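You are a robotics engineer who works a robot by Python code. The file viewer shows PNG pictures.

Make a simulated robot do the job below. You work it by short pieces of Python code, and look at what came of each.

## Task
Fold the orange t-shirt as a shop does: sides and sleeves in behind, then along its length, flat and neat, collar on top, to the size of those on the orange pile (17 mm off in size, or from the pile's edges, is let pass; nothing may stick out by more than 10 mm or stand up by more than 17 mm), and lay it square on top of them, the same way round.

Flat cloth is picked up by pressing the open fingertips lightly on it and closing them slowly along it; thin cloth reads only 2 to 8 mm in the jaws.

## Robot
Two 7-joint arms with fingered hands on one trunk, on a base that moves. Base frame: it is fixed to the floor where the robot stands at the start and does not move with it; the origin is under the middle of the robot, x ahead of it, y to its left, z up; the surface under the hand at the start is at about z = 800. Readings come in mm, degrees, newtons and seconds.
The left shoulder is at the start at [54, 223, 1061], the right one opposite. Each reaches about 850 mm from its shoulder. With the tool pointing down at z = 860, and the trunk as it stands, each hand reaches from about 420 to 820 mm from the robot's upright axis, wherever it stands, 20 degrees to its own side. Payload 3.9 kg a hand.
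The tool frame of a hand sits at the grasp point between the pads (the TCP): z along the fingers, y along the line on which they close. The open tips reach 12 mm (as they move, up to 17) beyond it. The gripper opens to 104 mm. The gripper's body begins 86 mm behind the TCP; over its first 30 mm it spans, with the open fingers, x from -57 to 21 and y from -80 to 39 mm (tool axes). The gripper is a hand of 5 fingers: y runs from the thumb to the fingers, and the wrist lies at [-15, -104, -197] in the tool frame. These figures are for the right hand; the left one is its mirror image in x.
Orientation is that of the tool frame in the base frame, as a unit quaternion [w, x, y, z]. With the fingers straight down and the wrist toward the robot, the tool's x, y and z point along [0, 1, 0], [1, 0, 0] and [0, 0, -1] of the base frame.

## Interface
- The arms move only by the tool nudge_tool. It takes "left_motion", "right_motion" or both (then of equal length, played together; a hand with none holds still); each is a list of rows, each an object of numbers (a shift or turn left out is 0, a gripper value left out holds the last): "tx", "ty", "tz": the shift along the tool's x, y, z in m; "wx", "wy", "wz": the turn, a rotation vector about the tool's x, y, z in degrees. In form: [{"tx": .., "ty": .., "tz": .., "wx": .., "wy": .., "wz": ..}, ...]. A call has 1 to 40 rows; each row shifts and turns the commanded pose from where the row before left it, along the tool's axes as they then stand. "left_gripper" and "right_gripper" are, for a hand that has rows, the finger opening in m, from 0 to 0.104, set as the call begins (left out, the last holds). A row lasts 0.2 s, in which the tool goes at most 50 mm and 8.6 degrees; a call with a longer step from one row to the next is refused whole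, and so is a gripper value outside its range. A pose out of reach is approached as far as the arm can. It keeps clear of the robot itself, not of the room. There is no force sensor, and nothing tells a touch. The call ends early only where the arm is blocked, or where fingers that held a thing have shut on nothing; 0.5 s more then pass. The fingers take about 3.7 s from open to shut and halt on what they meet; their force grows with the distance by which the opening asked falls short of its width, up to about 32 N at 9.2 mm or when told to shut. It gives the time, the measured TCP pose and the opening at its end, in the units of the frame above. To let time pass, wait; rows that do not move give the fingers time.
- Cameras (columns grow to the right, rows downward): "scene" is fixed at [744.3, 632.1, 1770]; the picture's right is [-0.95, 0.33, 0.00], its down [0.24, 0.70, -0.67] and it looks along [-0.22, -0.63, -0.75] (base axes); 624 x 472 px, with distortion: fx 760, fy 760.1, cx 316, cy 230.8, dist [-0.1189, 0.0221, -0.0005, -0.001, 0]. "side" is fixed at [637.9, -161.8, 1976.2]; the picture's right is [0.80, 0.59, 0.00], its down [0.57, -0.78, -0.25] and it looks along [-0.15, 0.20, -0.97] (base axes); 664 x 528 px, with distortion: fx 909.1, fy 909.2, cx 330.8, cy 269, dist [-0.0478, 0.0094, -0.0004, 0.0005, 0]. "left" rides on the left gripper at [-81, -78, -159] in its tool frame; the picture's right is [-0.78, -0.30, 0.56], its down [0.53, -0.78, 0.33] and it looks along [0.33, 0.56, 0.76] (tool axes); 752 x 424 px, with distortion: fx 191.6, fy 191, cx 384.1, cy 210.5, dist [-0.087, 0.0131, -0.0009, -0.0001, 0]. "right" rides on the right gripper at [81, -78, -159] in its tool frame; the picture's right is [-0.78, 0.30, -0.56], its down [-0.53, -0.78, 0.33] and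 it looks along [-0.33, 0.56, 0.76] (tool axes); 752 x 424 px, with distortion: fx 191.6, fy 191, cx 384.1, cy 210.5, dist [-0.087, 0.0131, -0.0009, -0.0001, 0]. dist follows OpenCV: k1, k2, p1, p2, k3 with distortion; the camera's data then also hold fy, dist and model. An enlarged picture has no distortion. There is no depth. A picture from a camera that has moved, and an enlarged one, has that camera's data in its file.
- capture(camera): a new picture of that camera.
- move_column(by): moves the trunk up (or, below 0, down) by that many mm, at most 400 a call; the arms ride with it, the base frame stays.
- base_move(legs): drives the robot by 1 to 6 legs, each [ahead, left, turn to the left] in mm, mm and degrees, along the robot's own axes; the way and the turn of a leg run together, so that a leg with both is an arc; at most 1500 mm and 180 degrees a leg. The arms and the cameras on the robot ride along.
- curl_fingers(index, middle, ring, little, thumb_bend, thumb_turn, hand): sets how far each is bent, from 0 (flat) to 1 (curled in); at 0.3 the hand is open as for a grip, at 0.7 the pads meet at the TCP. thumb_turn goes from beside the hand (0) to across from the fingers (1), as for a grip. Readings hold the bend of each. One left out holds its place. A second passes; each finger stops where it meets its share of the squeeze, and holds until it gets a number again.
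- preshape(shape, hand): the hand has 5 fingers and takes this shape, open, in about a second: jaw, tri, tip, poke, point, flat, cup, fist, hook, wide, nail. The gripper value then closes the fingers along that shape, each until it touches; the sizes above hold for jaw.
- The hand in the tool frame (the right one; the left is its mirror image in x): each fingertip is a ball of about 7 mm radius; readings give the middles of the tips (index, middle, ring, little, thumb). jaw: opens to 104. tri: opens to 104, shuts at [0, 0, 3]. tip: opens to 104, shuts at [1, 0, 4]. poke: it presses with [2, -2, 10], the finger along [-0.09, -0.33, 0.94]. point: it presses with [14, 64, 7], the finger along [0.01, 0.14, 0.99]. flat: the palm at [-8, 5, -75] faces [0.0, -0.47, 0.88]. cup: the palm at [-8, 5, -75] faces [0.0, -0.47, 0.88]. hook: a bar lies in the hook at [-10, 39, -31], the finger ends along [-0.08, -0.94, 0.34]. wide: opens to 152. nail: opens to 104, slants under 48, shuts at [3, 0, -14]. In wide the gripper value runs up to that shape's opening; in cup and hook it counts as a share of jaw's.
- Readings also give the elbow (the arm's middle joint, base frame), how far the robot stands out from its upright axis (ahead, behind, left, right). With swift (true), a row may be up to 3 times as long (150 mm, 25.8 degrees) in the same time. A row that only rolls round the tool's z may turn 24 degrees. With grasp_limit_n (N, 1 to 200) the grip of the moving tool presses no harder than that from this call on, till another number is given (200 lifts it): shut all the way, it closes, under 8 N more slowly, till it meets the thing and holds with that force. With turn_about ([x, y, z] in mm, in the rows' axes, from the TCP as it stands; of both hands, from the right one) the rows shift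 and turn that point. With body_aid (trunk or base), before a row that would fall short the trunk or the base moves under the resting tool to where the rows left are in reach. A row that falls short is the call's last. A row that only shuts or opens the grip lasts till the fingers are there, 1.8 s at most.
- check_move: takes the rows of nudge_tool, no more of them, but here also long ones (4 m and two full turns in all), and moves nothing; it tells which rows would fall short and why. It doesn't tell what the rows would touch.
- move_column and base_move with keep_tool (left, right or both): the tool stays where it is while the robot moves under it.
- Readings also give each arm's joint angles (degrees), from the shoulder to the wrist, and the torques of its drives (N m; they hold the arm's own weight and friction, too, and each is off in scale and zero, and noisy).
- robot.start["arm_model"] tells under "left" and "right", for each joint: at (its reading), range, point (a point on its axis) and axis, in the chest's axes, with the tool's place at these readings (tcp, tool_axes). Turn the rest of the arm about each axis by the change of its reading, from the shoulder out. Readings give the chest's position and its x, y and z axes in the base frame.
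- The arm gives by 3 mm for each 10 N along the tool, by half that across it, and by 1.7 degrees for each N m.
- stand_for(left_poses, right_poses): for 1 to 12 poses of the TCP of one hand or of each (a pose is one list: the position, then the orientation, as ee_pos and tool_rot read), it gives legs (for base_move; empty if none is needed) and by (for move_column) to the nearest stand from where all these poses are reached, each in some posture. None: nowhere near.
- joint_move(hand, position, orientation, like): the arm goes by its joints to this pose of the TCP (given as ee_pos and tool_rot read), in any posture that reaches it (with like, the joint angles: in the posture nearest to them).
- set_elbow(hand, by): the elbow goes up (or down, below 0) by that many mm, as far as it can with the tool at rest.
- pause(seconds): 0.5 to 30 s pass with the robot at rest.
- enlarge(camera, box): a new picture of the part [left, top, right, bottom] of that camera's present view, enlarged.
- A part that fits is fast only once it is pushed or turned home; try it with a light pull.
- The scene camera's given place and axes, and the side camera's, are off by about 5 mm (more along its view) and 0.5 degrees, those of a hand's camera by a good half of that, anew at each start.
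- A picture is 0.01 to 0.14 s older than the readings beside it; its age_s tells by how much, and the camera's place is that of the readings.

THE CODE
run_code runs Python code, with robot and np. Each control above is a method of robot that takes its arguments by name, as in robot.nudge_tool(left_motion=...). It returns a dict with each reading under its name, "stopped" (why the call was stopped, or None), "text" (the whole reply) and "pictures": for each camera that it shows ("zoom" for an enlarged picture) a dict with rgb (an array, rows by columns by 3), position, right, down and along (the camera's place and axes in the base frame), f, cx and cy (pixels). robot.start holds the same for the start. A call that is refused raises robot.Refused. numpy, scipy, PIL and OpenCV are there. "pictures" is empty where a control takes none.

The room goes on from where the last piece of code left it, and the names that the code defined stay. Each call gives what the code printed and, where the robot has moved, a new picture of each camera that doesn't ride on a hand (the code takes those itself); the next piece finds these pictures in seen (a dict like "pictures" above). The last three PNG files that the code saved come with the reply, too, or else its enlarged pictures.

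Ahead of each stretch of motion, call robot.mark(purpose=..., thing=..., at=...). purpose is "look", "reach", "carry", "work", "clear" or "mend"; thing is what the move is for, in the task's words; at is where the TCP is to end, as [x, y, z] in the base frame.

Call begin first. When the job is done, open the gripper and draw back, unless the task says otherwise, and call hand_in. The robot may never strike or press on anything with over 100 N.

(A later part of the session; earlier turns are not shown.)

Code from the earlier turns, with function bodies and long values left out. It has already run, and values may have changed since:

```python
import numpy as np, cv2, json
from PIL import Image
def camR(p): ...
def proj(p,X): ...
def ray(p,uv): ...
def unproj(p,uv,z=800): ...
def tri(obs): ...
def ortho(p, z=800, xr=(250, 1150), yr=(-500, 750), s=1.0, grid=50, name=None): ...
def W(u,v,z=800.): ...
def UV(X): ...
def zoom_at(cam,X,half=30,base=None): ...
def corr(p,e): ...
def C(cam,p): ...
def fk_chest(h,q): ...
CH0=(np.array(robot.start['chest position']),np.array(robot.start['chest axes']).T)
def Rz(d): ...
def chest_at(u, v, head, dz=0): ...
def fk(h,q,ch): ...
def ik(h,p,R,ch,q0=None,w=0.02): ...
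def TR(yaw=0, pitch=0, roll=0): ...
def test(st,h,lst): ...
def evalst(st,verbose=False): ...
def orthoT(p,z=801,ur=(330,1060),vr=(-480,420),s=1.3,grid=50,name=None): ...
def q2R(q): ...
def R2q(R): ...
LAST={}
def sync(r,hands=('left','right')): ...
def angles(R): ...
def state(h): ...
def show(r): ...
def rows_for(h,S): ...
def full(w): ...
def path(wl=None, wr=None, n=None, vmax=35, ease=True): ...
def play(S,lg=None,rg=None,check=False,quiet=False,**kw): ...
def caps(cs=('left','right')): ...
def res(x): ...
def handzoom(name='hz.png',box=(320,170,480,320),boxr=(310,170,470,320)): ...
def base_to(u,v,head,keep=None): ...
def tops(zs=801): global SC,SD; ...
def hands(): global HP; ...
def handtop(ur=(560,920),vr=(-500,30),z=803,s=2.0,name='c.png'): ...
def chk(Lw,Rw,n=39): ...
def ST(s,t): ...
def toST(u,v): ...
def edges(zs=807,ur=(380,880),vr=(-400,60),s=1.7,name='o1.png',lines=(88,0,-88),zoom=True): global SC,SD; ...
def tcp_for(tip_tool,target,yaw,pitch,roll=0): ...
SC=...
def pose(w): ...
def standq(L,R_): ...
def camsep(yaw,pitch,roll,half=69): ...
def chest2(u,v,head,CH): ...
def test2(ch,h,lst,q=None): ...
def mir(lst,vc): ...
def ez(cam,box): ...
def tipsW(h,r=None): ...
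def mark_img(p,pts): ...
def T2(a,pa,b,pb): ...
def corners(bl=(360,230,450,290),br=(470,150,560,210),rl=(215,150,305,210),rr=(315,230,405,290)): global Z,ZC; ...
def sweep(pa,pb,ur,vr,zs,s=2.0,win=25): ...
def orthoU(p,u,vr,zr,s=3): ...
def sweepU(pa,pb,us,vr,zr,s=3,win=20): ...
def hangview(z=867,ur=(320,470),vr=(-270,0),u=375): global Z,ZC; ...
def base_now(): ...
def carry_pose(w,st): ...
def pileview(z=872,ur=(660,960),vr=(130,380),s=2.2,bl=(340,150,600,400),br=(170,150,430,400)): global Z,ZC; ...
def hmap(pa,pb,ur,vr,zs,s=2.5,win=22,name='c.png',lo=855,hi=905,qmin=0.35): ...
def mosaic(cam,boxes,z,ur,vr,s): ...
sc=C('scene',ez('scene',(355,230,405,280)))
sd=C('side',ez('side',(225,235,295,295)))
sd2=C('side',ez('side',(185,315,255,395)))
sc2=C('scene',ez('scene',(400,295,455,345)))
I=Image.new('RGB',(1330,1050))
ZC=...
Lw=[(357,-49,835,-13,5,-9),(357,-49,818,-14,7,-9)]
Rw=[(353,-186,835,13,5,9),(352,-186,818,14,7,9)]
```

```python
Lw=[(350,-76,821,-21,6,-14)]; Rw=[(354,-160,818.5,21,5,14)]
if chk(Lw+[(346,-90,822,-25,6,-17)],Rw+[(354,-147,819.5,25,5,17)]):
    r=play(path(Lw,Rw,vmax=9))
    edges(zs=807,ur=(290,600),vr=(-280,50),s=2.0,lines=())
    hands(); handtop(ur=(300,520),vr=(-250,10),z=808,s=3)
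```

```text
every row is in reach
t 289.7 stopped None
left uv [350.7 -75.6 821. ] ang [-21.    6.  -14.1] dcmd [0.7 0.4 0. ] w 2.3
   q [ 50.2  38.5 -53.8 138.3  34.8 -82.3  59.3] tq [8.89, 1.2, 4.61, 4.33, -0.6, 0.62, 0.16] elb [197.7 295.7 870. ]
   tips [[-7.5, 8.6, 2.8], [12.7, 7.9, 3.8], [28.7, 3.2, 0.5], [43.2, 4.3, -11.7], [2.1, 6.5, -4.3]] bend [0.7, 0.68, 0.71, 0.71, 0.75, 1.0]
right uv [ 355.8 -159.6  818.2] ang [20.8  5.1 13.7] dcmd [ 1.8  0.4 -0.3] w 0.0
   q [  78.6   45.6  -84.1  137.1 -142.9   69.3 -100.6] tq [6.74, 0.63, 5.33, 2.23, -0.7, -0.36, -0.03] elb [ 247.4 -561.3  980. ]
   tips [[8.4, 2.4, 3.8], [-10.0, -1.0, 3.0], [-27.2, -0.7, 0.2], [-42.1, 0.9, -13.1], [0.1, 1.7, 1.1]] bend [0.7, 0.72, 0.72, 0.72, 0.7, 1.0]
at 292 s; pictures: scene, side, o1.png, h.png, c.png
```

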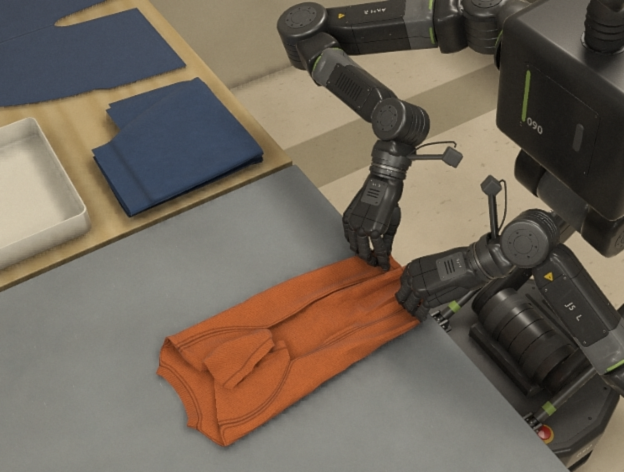

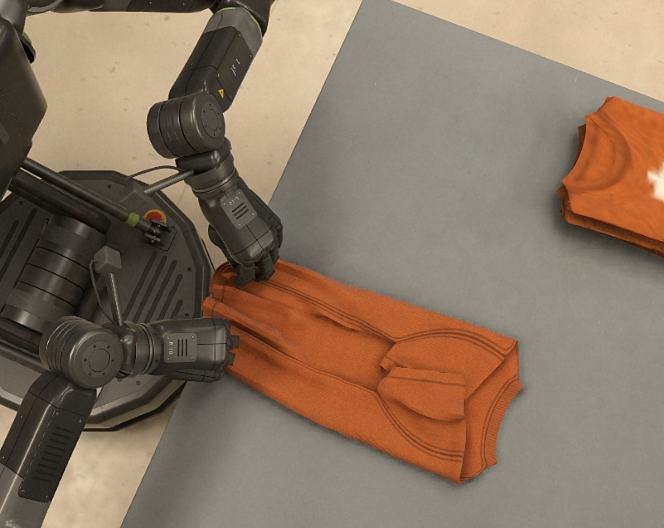

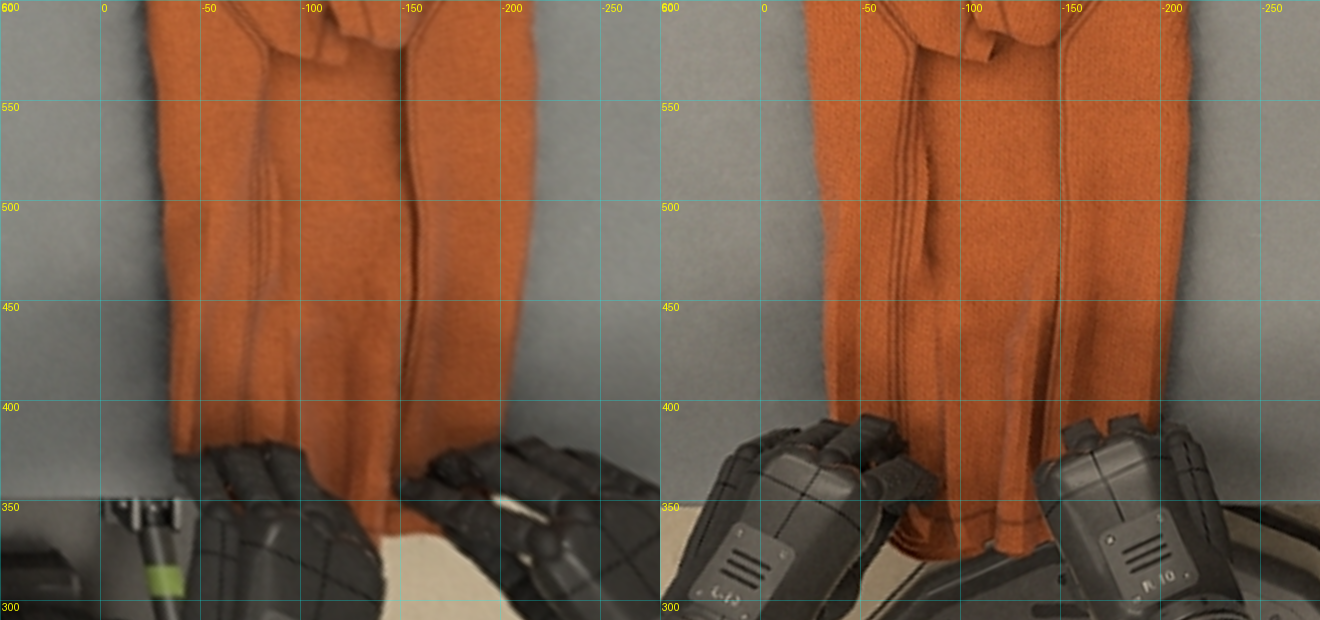

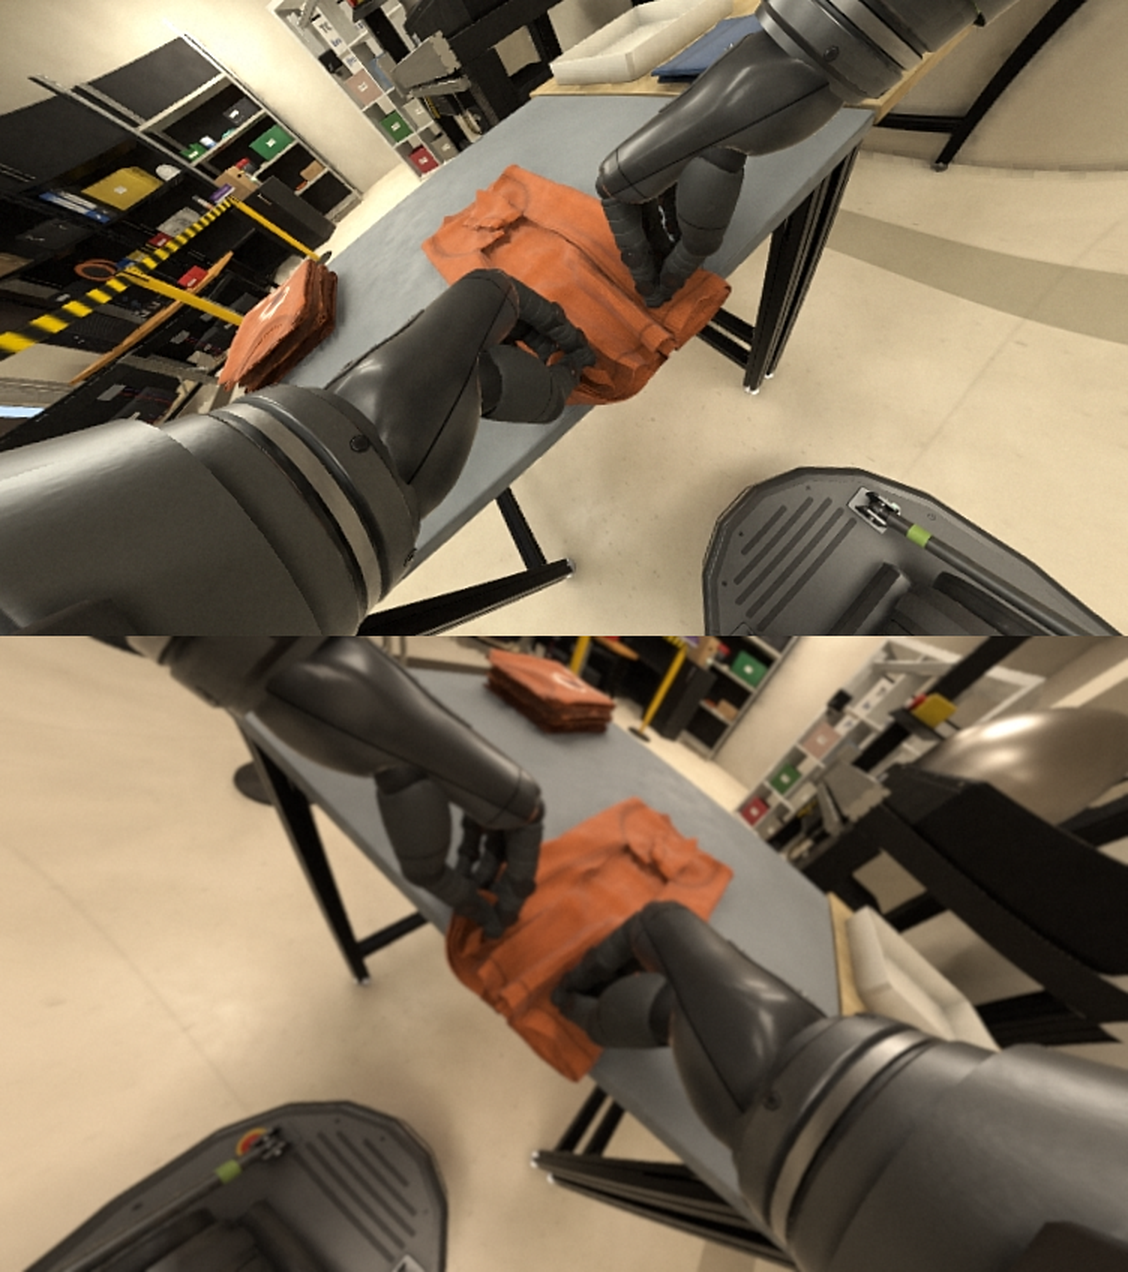

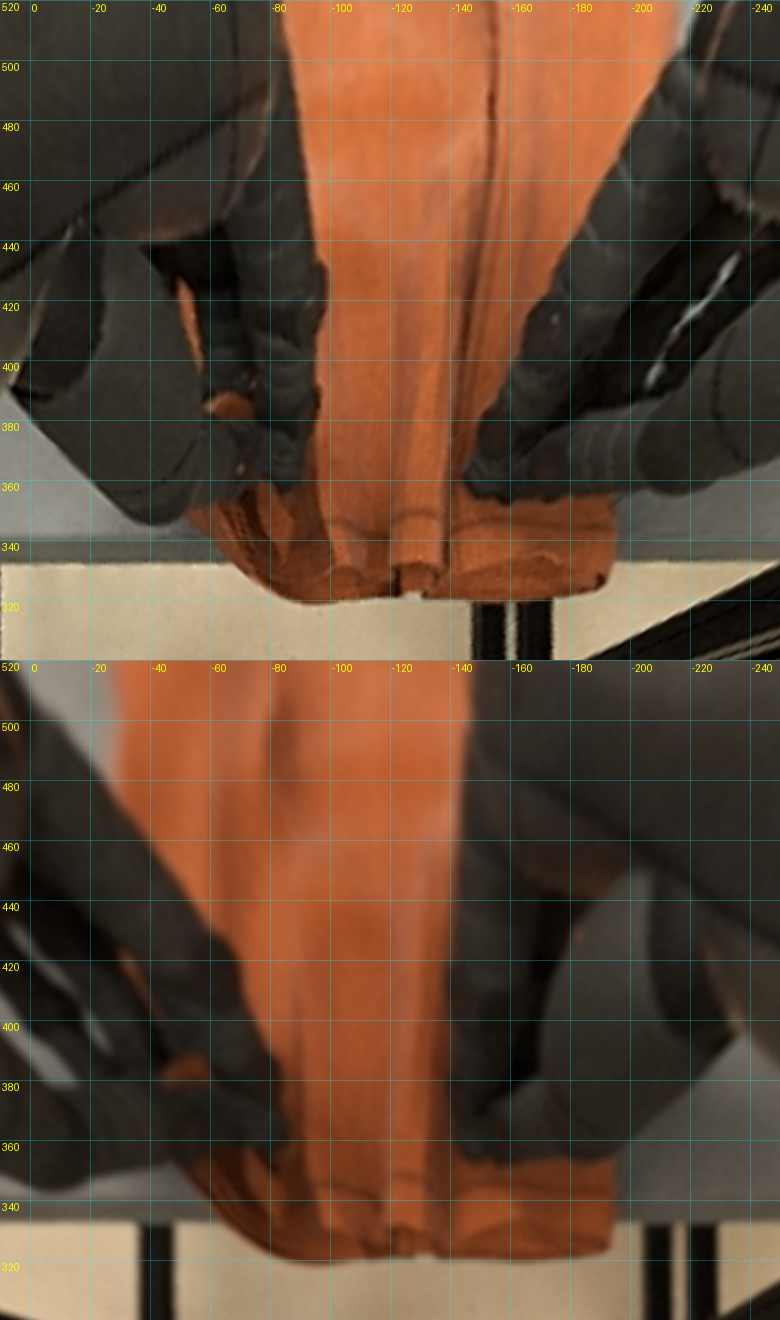

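```python
Lw=[(353,-48,821,-14,6,-9)]; Rw=[(356,-188,818,16,5,8)]
r=play(path(Lw,Rw,vmax=10),quiet=True)
r=play(path(None,[(358,-188,836,17,4,6),(386,-186,836,19,2,3),(386,-186,817.5,19,2,3)],n=11),rg=34,quiet=True)
edges(zs=807,ur=(290,600),vr=(-280,50),s=2.0,lines=())
hands(); handtop(ur=(300,520),vr=(-250,10),z=808,s=3)
corners(bl=(350,215,450,285),br=(420,115,520,185),rl=(235,135,335,205),rr=(320,205,420,275))
```

```text
at 300 s; pictures: scene, side, h.png, c.png, z.png
```

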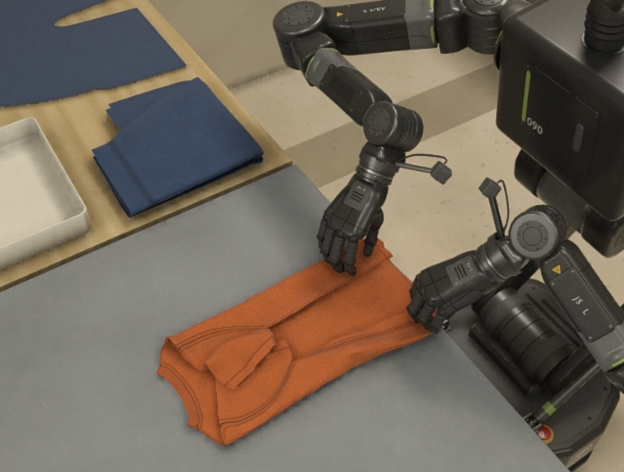

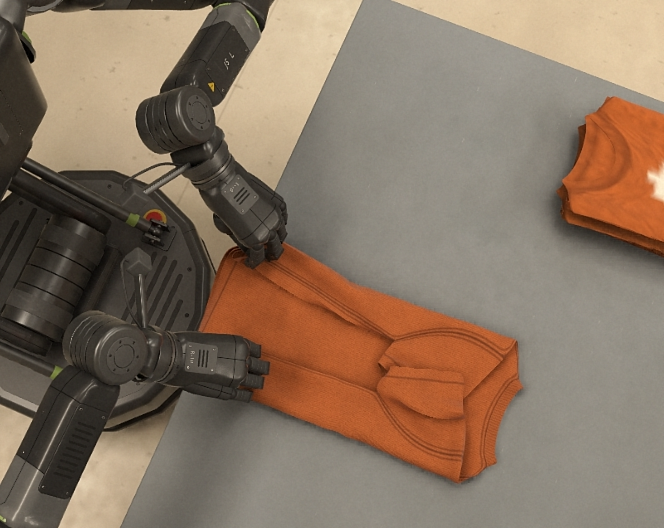

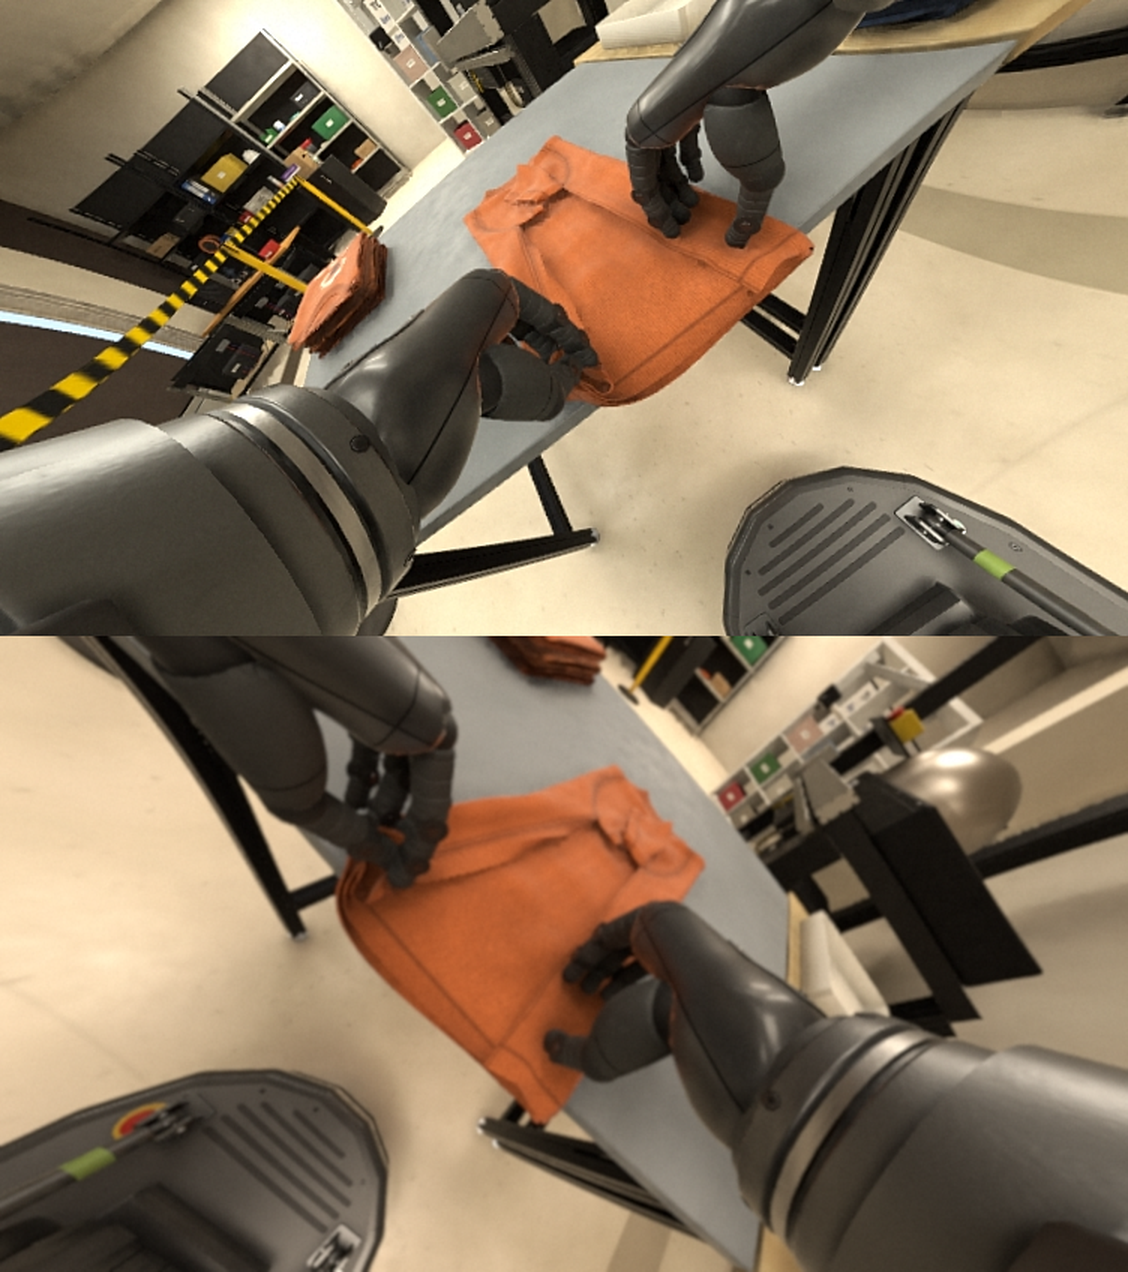

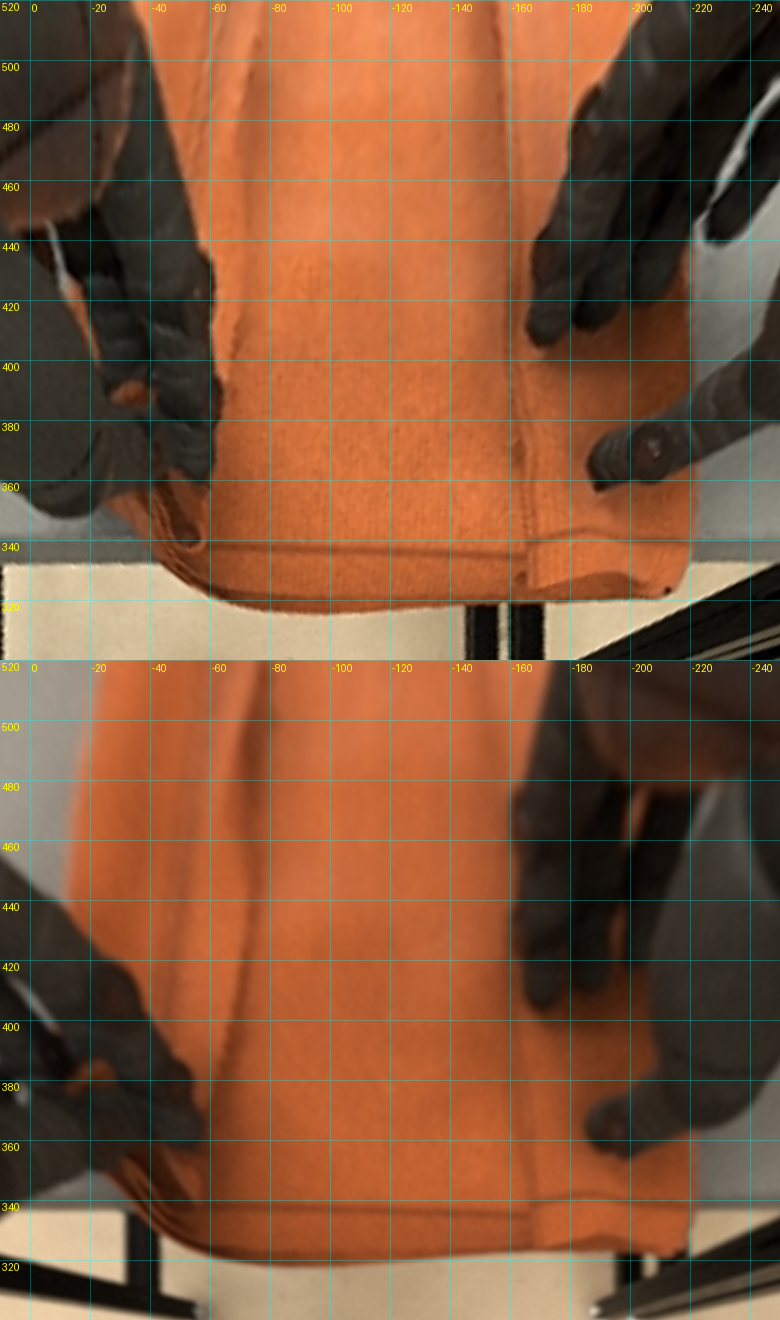

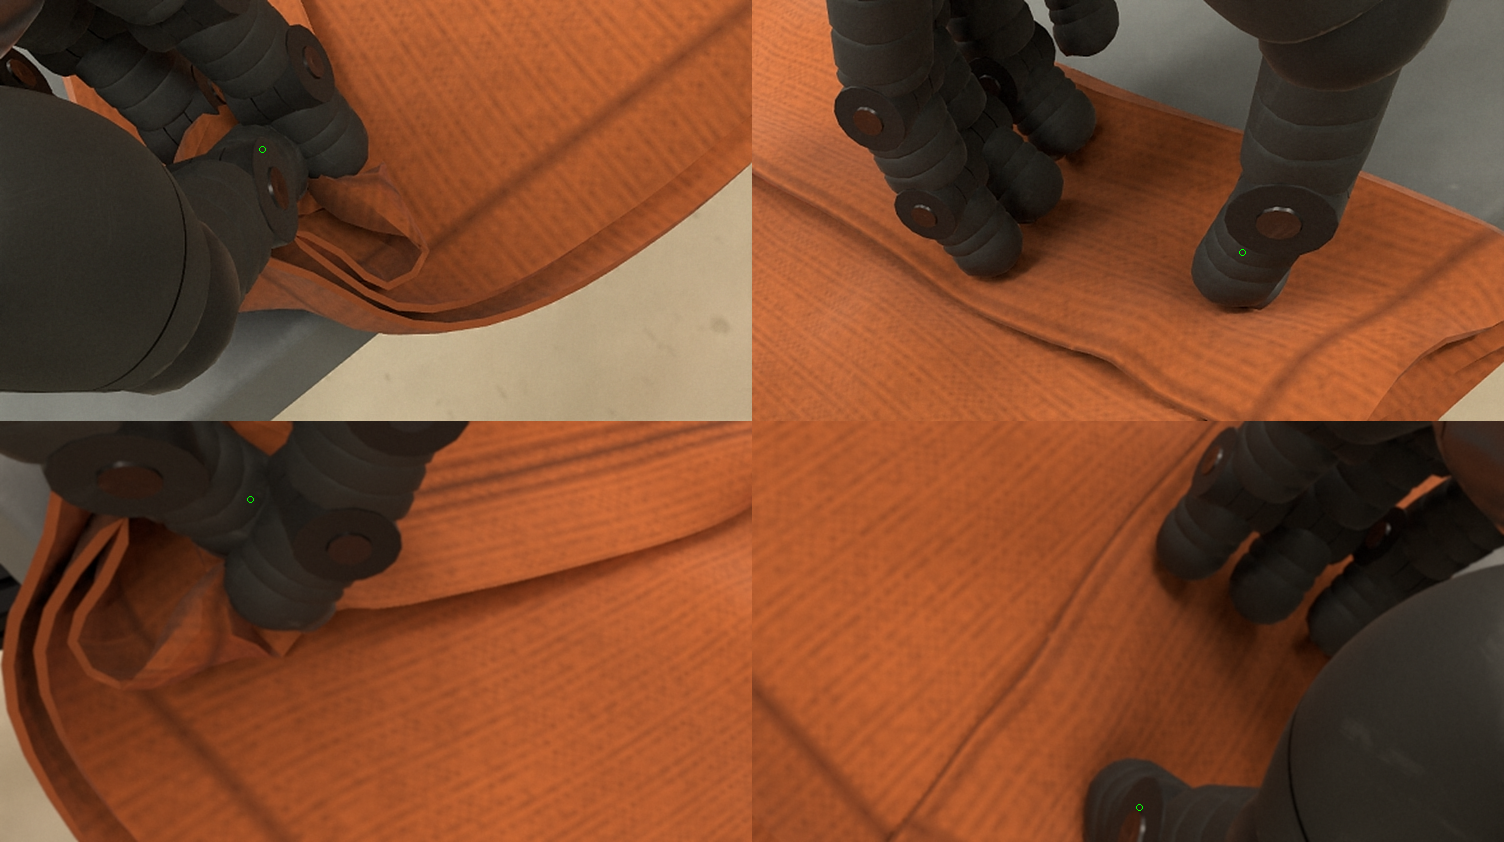

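```python
e=state('right'); e[2]=816
r=play({'right':np.array([e]*8)},rg=0,quiet=True)
r=play(path([(354,-42,845,-14,4,-9)],[(386,-192,842,19,2,4)],vmax=10))
corners(bl=(350,205,470,295),br=(420,105,540,195),rl=(225,115,345,205),rr=(305,205,425,295))
edges(zs=807,ur=(290,600),vr=(-280,50),s=2.0,lines=())
```

```text
t 303.4 stopped None
left uv [354.6 -41.8 844.9] ang [-14.    4.   -9.2] dcmd [ 0.6  0.2 -0.1] w 0.3
   q [ 55.3  38.6 -51.8 141.   37.2 -94.7  64. ] tq [9.95, 0.93, 4.62, 2.69, -0.62, 0.45, 0.07] elb [213.5 297.1 888. ]
   tips [[-8.1, 8.0, 3.0], [12.7, 9.1, 4.5], [28.8, 1.5, 0.6], [43.5, 3.7, -11.9], [2.0, 8.4, -4.3]] bend [0.7, 0.67, 0.71, 0.71, 0.77, 1.0]
right uv [ 386.8 -191.2  841.5] ang [18.8  1.8  4. ] dcmd [ 0.8  0.8 -0.5] w 0.0
   q [  86.9   44.1  -83.2  133.  -132.8   78.1 -106.8] tq [7.68, 0.1, 6.19, 0.74, -0.73, -0.25, -0.13] elb [ 262.3 -554.5 1013. ]
   tips [[7.0, 3.9, 5.0], [-6.6, 3.8, 3.9], [-28.1, 0.1, -0.3], [-42.3, 2.0, -11.4], [0.7, -7.8, 2.9]] bend [0.68, 0.71, 0.72, 0.72, 0.71, 1.0]
at 303 s; pictures: scene, side, z.png, o1.png
```

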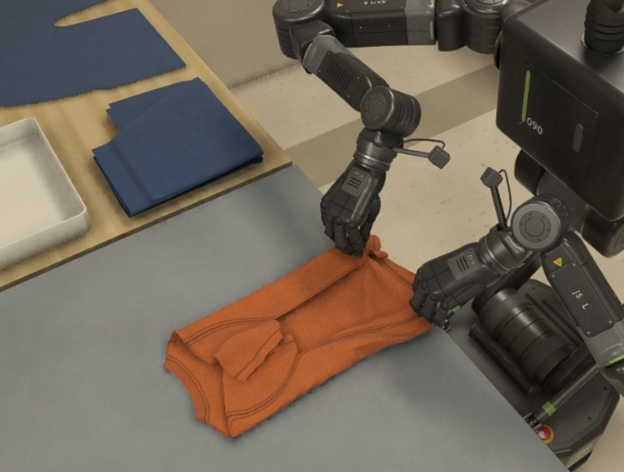

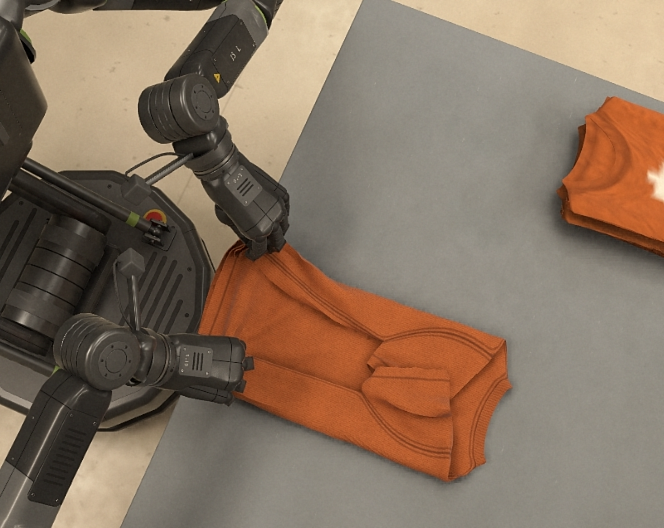

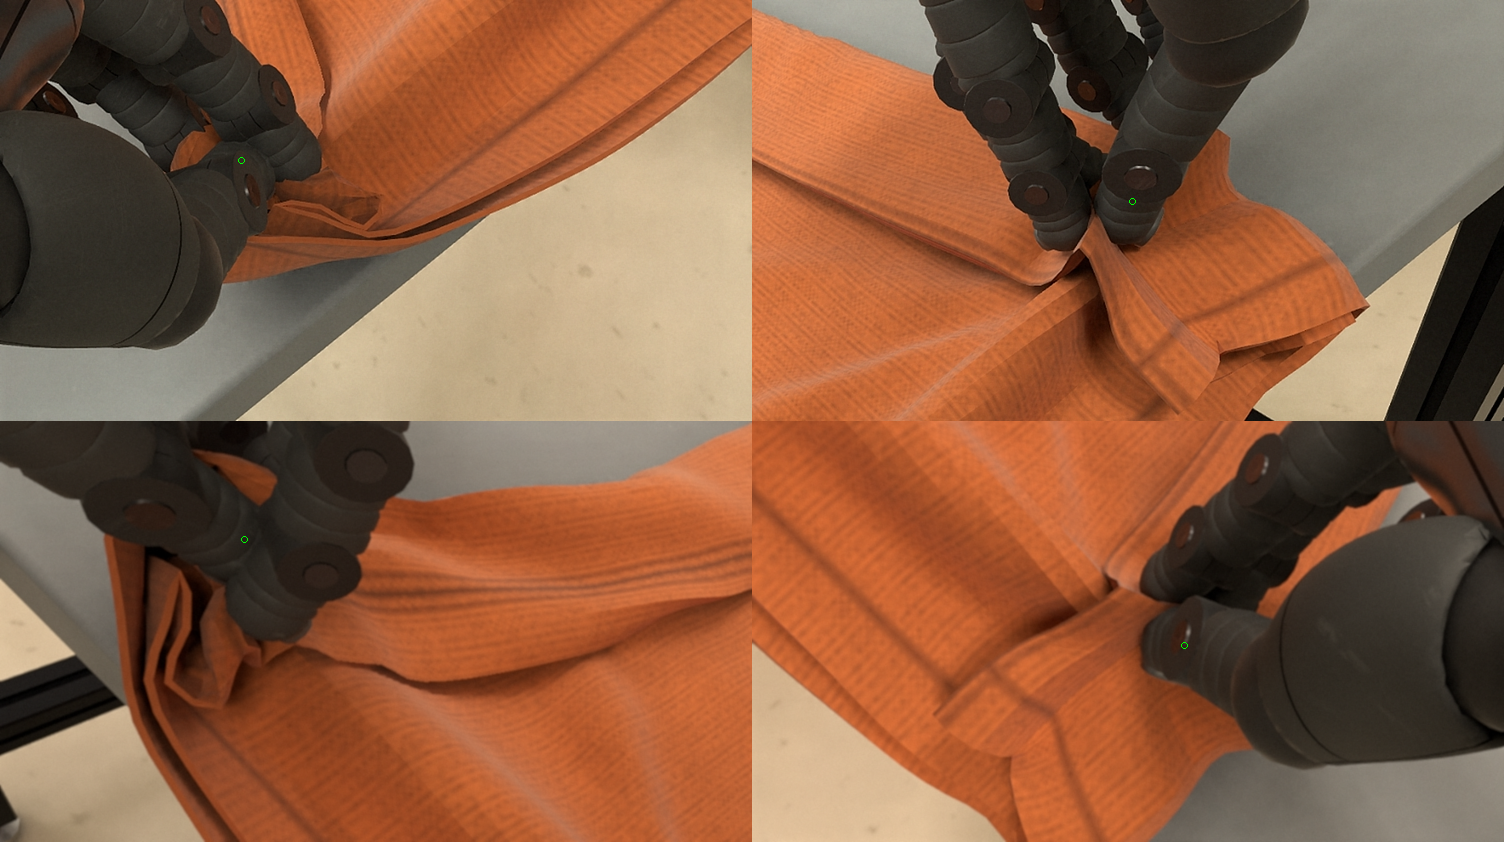

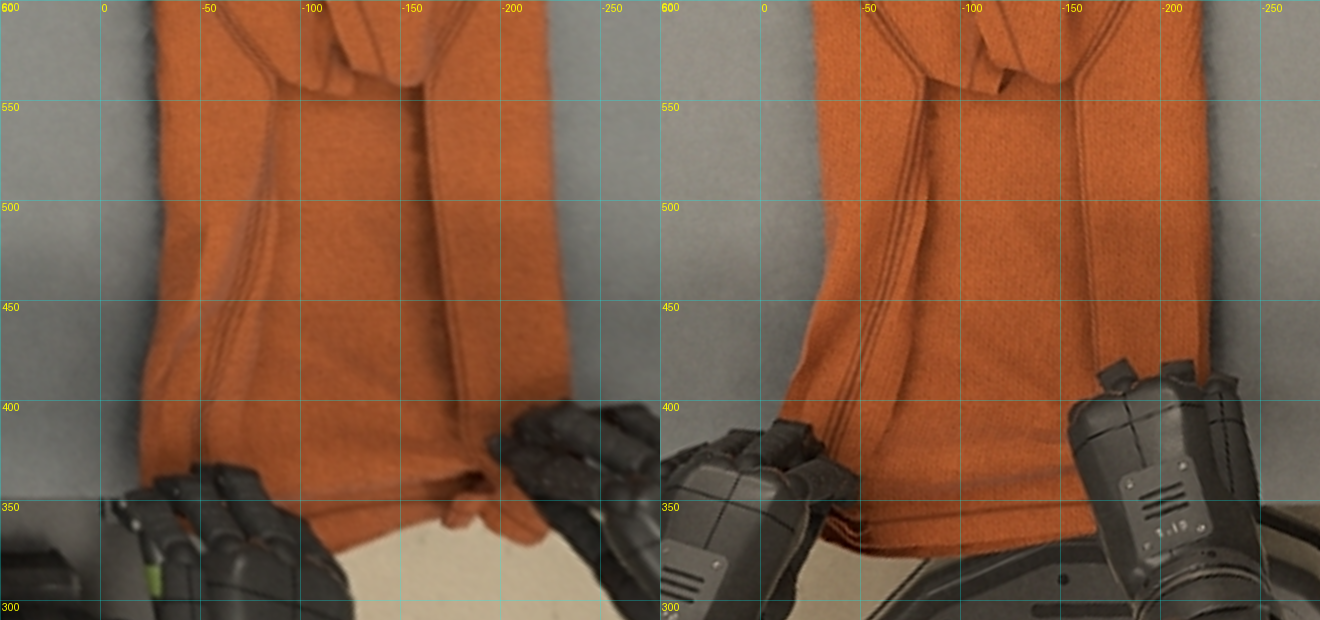

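```python
r=play(path([(356,-44,868,-14,4,-9)],[(384,-192,866,19,2,4)],vmax=10))
corners(bl=(350,205,490,315),br=(410,105,550,215),rl=(215,115,355,225),rr=(275,205,415,315))
a=ez('scene',(280,200,460,375)); Image.fromarray(a['rgb']).resize((936,706),Image.LANCZOS).save('c.png')
```

```text
t 305.0 stopped None
left uv [356.8 -43.8 867.8] ang [-14.    4.   -9.2] dcmd [ 0.8  0.2 -0.2] w 0.3
   q [ 58.9  36.8 -49.8 140.8  41.2 -98.3  64.5] tq [10.36, 1.21, 4.78, 2.36, -0.61, 0.46, 0.08] elb [228.9 288.4 898. ]
   tips [[-8.1, 8.0, 3.0], [12.7, 9.1, 4.5], [28.8, 1.5, 0.6], [43.5, 3.7, -11.9], [2.0, 8.4, -4.3]] bend [0.7, 0.67, 0.71, 0.71, 0.77, 1.0]
right uv [ 384.7 -191.8  865.7] ang [18.8  1.8  4. ] dcmd [ 0.7  0.2 -0.3] w 0.0
   q [  89.8   44.   -80.9  133.7 -128.3   80.1 -107.1] tq [7.79, 0.71, 6.09, 0.7, -0.82, -0.31, -0.06] elb [ 264.2 -555.  1026. ]
   tips [[7.0, 3.9, 5.0], [-6.6, 3.8, 3.9], [-28.1, 0.1, -0.3], [-42.3, 2.0, -11.4], [0.7, -7.8, 2.9]] bend [0.68, 0.71, 0.72, 0.72, 0.71, 1.0]
at 305 s; pictures: scene, side, z.png, c.png
```

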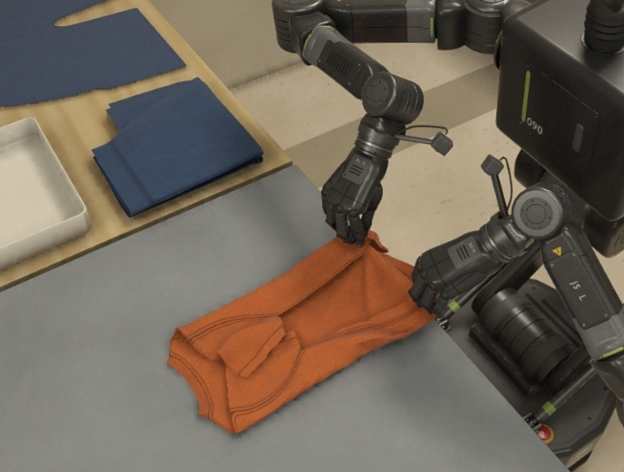

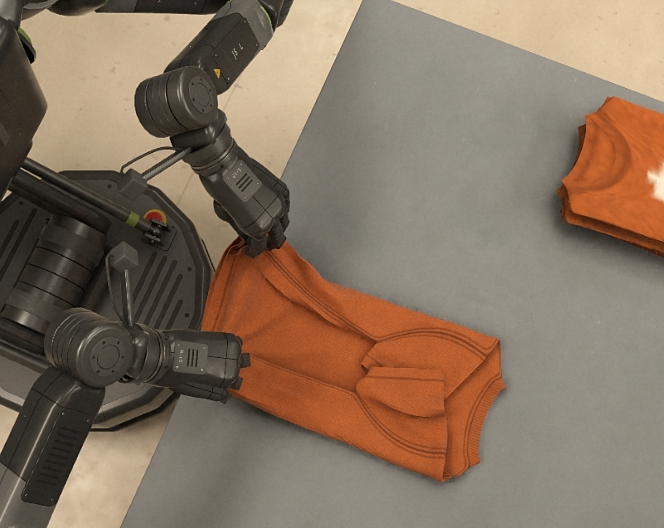

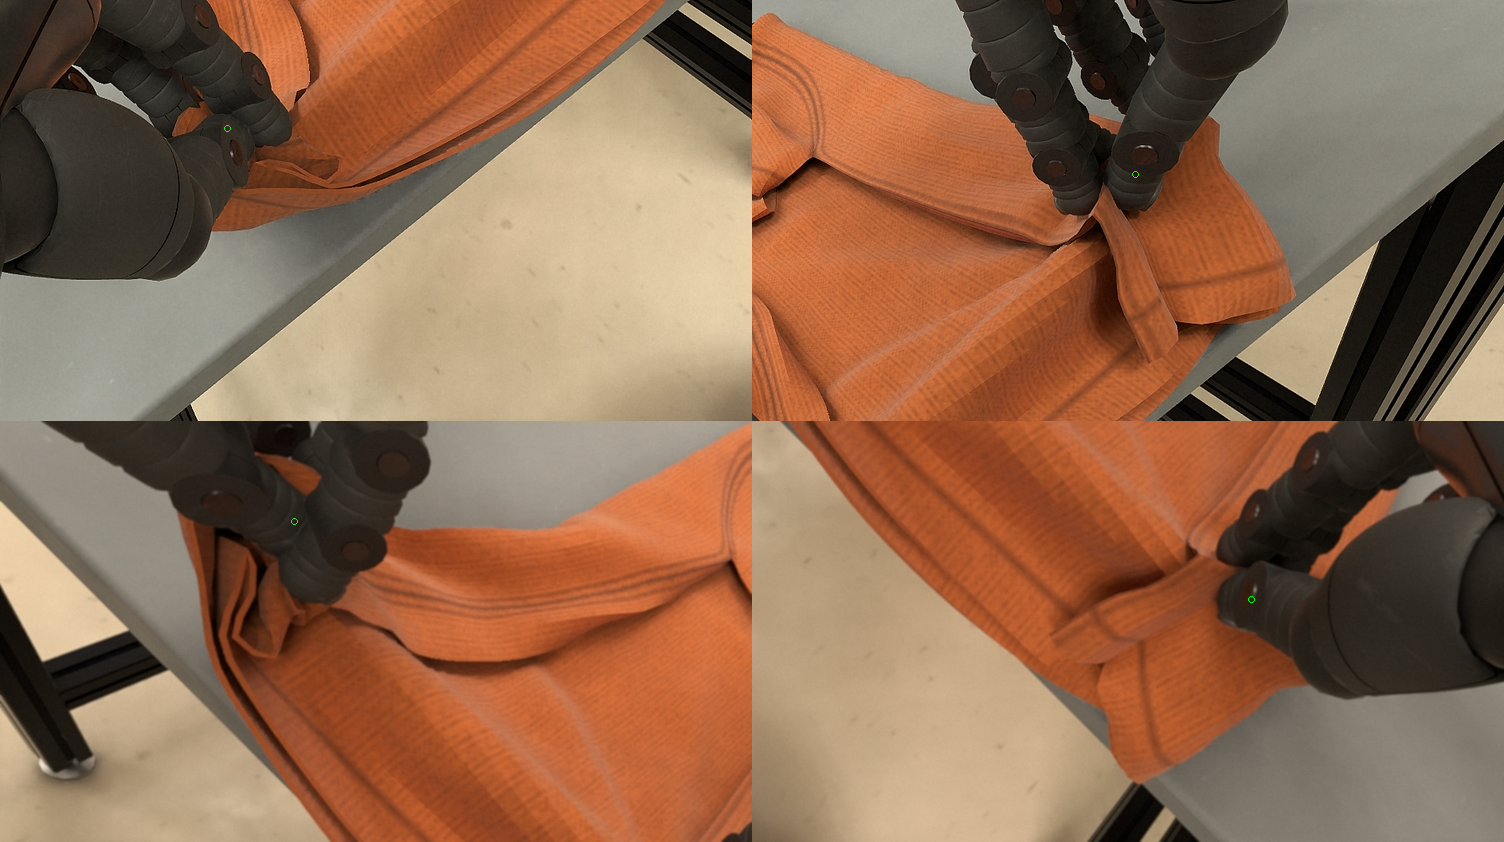

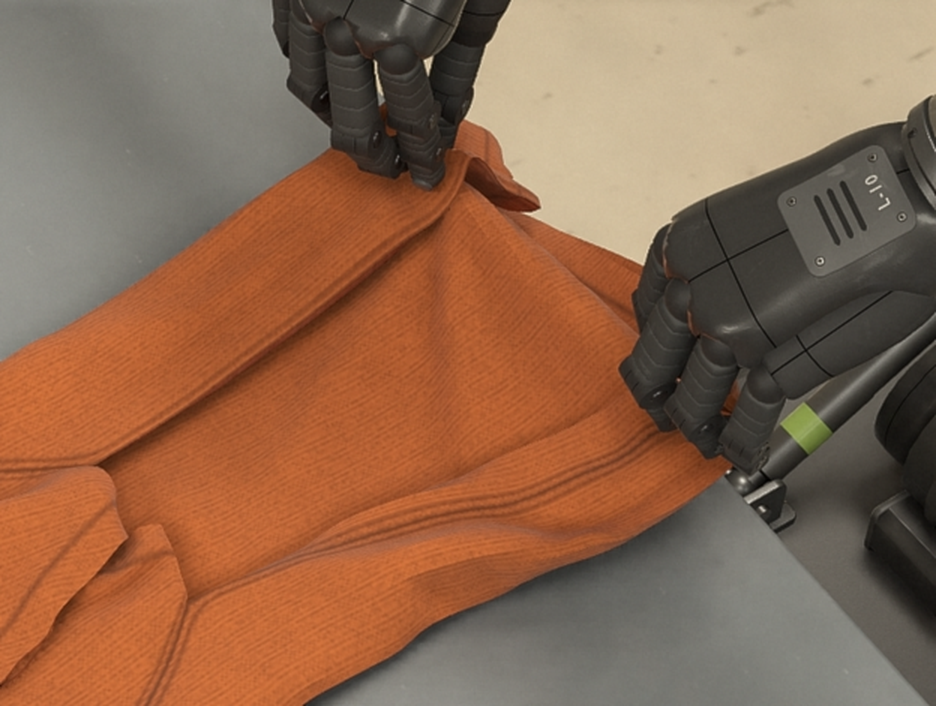

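```python
c=-122; hem=372; nk=hem+437
far=[(nk-115,c+200,811,-80,2,0),(nk-115,c+87,930,-80,0,0),(nk-115,c-28,828,-80,-6,0),(nk-115,c-200,811,-80,2,0),(nk-115,c-87,930,-80,0,0),(nk-115,c+28,828,-80,4,0)]
near=[(hem+18,c+148,811,66,2,0),(hem+18,c+87,875,66,0,0),(hem+18,c+25,822,66,0,0),(hem+18,c-148,811,66,2,0),(hem+18,c-87,875,66,0,0),(hem+18,c-25,822,66,0,0)]
for st in [(50,c-40,-5),(60,c-30,0),(60,c-70,-11)]:
    print(st); ch=chest2(*st,CH0)
    test2(ch,'left',far,q=[88,43,-75,65,103,-73,-51]); test2(ch,'right',near,q=[100,12,-93,118,-110,56,-144])
```

```text
(50, -162, -5)
left (694, 78, 811, -80, 2, 0) err 0.0 [ 84.  42. -69.  51. 111. -77. -71.] elbow [ 390.  237. 1002.]
left (694, -35, 930, -80, 0, 0) err 0.0 [ 97.  33. -71.  58. 108. -80. -51.] elbow [ 422.  192. 1058.]
left (694, -150, 828, -80, -6, 0) err 0.0 [ 91.  17. -78.  52. 100. -70. -45.] elbow [ 445.  107. 1023.]
left (694, -322, 811, -80, 2, 0) err 0.1 [ 91. -11. -75.  19. 102. -62. -54.] elbow [ 430.  -54. 1022.]
left (694, -209, 930, -80, 0, 0) err 0.0 [ 99.  11. -74.  47. 103. -73. -41.] elbow [ 451.   72. 1069.]
left (694, -94, 828, -80, 4, 0) err 0.0 [ 86.  29. -72.  59. 106. -67. -53.] elbow [ 424.  172. 1001.]
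right (390, 26, 811, 66, 2, 0) err 0.0 [  93.   -3.  -96.  105. -124.   57. -133.] elbow [ 411. -379. 1028.]
right (390, -35, 875, 66, 0, 0) err 0.0 [ 101.    7.  -89.  115. -112.   61. -137.] elbow [ 409. -436. 1072.]
right (390, -97, 822, 66, 0, 0) err 0.0 [  95.   18.  -95.  123. -120.   57. -139.] elbow [ 393. -499. 1039.]
right (390, -270, 811, 66, 2, 0) err 0.0 [  95.   55.  -99.  135. -109.   45. -167.] elbow [ 264. -663. 1044.]
right (390, -209, 875, 66, 0, 0) err 0.0 [ 104.   41.  -93.  133. -102.   54. -154.] elbow [ 325. -611. 1083.]
right (390, -147, 822, 66, 0, 0) err 0.0 [  96.   28.  -96.  128. -118.   55. -143.] elbow [ 369. -551. 1043.]
(60, -152, 0)
left (694, 78, 811, -80, 2, 0) err 0.0 [ 85.  34. -70.  49. 110. -77. -71.] elbow [ 390.  238. 1002.]
left (694, -35, 930, -80, 0, 0) err 0.0 [ 98.  25. -72.  54. 108. -80. -52.] elbow [ 420.  190. 1061.]
left (694, -150, 828, -80, -6, 0) err 0.0 [ 92.   8. -79.  45. 100. -70. -47.] elbow [ 439.   98. 1026.]
left (694, -322, 811, -80, 2, 0) err 7.8 [ 93. -20. -88.  12. 116. -59. -57.] elbow [ 413.  -60. 1030.]
left (694, -209, 930, -80, 0, 0) err 0.0 [105.   2. -88.  40. 117. -69. -46.] elbow [ 440.   64. 1095.]
left (694, -94, 828, -80, 4, 0) err 0.0 [ 93.  22. -87.  55. 118. -62. -56.] elbow [ 424.  173. 1031.]
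right (390, 26, 811, 66, 2, 0) err 0.0 [  93.    3.  -96.  112. -128.   60. -128.] elbow [ 440. -373. 1024.]
right (390, -35, 875, 66, 0, 0) err 0.0 [ 100.   13.  -89.  121. -115.   64. -131.] elbow [ 437. -430. 1069.]
right (390, -97, 822, 66, 0, 0) err 0.0 [  94.   25.  -95.  129. -123.   60. -134.] elbow [ 418. -496. 1035.]
right (390, -270, 811, 66, 2, 0) err 0.0 [  94.   65.  -99.  141. -111.   45. -165.] elbow [ 268. -664. 1045.]
right (390, -209, 875, 66, 0, 0) err 0.0 [ 104.   50.  -92.  140. -104.   55. -151.] elbow [ 340. -613. 1079.]
right (390, -147, 822, 66, 0, 0) err 0.0 [  94.   36.  -95.  135. -121.   57. -139.] elbow [ 391. -549. 1038.]
(60, -192, -11)
left (694, 78, 811, -80, 2, 0) err 0.0 [ 80.  57. -68.  61. 115. -76. -72.] elbow [ 390.  239. 1007.]
left (694, -35, 930, -80, 0, 0) err 0.0 [ 95.  48. -70.  69. 109. -80. -49.] elbow [ 427.  200. 1052.]
left (694, -150, 828, -80, -6, 0) err 0.0 [ 89.  34. -77.  68.  99. -69. -40.] elbow [ 461.  128. 1018.]
left (694, -322, 811, -80, 2, 0) err 0.0 [ 87.  13. -77.  52.  97. -59. -37.] elbow [ 478.    7. 1002.]
left (694, -209, 930, -80, 0, 0) err 0.0 [ 97.  28. -73.  65. 102. -73. -34.] elbow [ 474.   97. 1058.]
left (694, -94, 828, -80, 4, 0) err 0.0 [ 83.  45. -70.  72. 107. -66. -50.] elbow [ 431.  184. 1000.]
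right (390, 26, 811, 66, 2, 0) err 0.0 [  94.  -14.  -97.   97. -122.   55. -136.] elbow [ 395. -381. 1030.]
right (390, -35, 875, 66, 0, 0) err 0.0 [ 101.   -5.  -89.  107. -111.   60. -139.] elbow [ 398. -437. 1072.]
right (390, -97, 822, 66, 0, 0) err 0.0 [  95.    6.  -95.  116. -119.   56. -139.] elbow [ 388. -500. 1039.]
right (390, -270, 811, 66, 2, 0) err 0.0 [  96.   42.  -99.  131. -111.   46. -161.] elbow [ 285. -669. 1044.]
right (390, -209, 875, 66, 0, 0) err 0.0 [ 104.   28.  -93.  128. -104.   53. -151.] elbow [ 336. -612. 1088.]
right (390, -147, 822, 66, 0, 0) err 0.0 [  97.   16.  -97.  122. -117.   54. -142.] elbow [ 372. -550. 1047.]
at 305 s; pictures: none, as the robot has not moved
```

```python
edges(zs=808,ur=(280,800),vr=(-330,80),s=1.8,lines=())
hands()
Image.fromarray(SC['rgb']).resize((1248,944),Image.LANCZOS).save('s.png')
show(LAST['r'])
```

```text
t 305.0 stopped None
left uv [356.8 -43.8 867.8] ang [-14.    4.   -9.2] dcmd [ 0.8  0.2 -0.2] w 0.3
   q [ 58.9  36.8 -49.8 140.8  41.2 -98.3  64.5] tq [10.36, 1.21, 4.78, 2.36, -0.61, 0.46, 0.08] elb [228.9 288.4 898. ]
   tips [[-8.1, 8.0, 3.0], [12.7, 9.1, 4.5], [28.8, 1.5, 0.6], [43.5, 3.7, -11.9], [2.0, 8.4, -4.3]] bend [0.7, 0.67, 0.71, 0.71, 0.77, 1.0]
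right uv [ 384.7 -191.8  865.7] ang [18.8  1.8  4. ] dcmd [ 0.7  0.2 -0.3] w 0.0
   q [  89.8   44.   -80.9  133.7 -128.3   80.1 -107.1] tq [7.79, 0.71, 6.09, 0.7, -0.82, -0.31, -0.06] elb [ 264.2 -555.  1026. ]
   tips [[7.0, 3.9, 5.0], [-6.6, 3.8, 3.9], [-28.1, 0.1, -0.3], [-42.3, 2.0, -11.4], [0.7, -7.8, 2.9]] bend [0.68, 0.71, 0.72, 0.72, 0.71, 1.0]
at 305 s; pictures: o1.png, h.png, s.png
```

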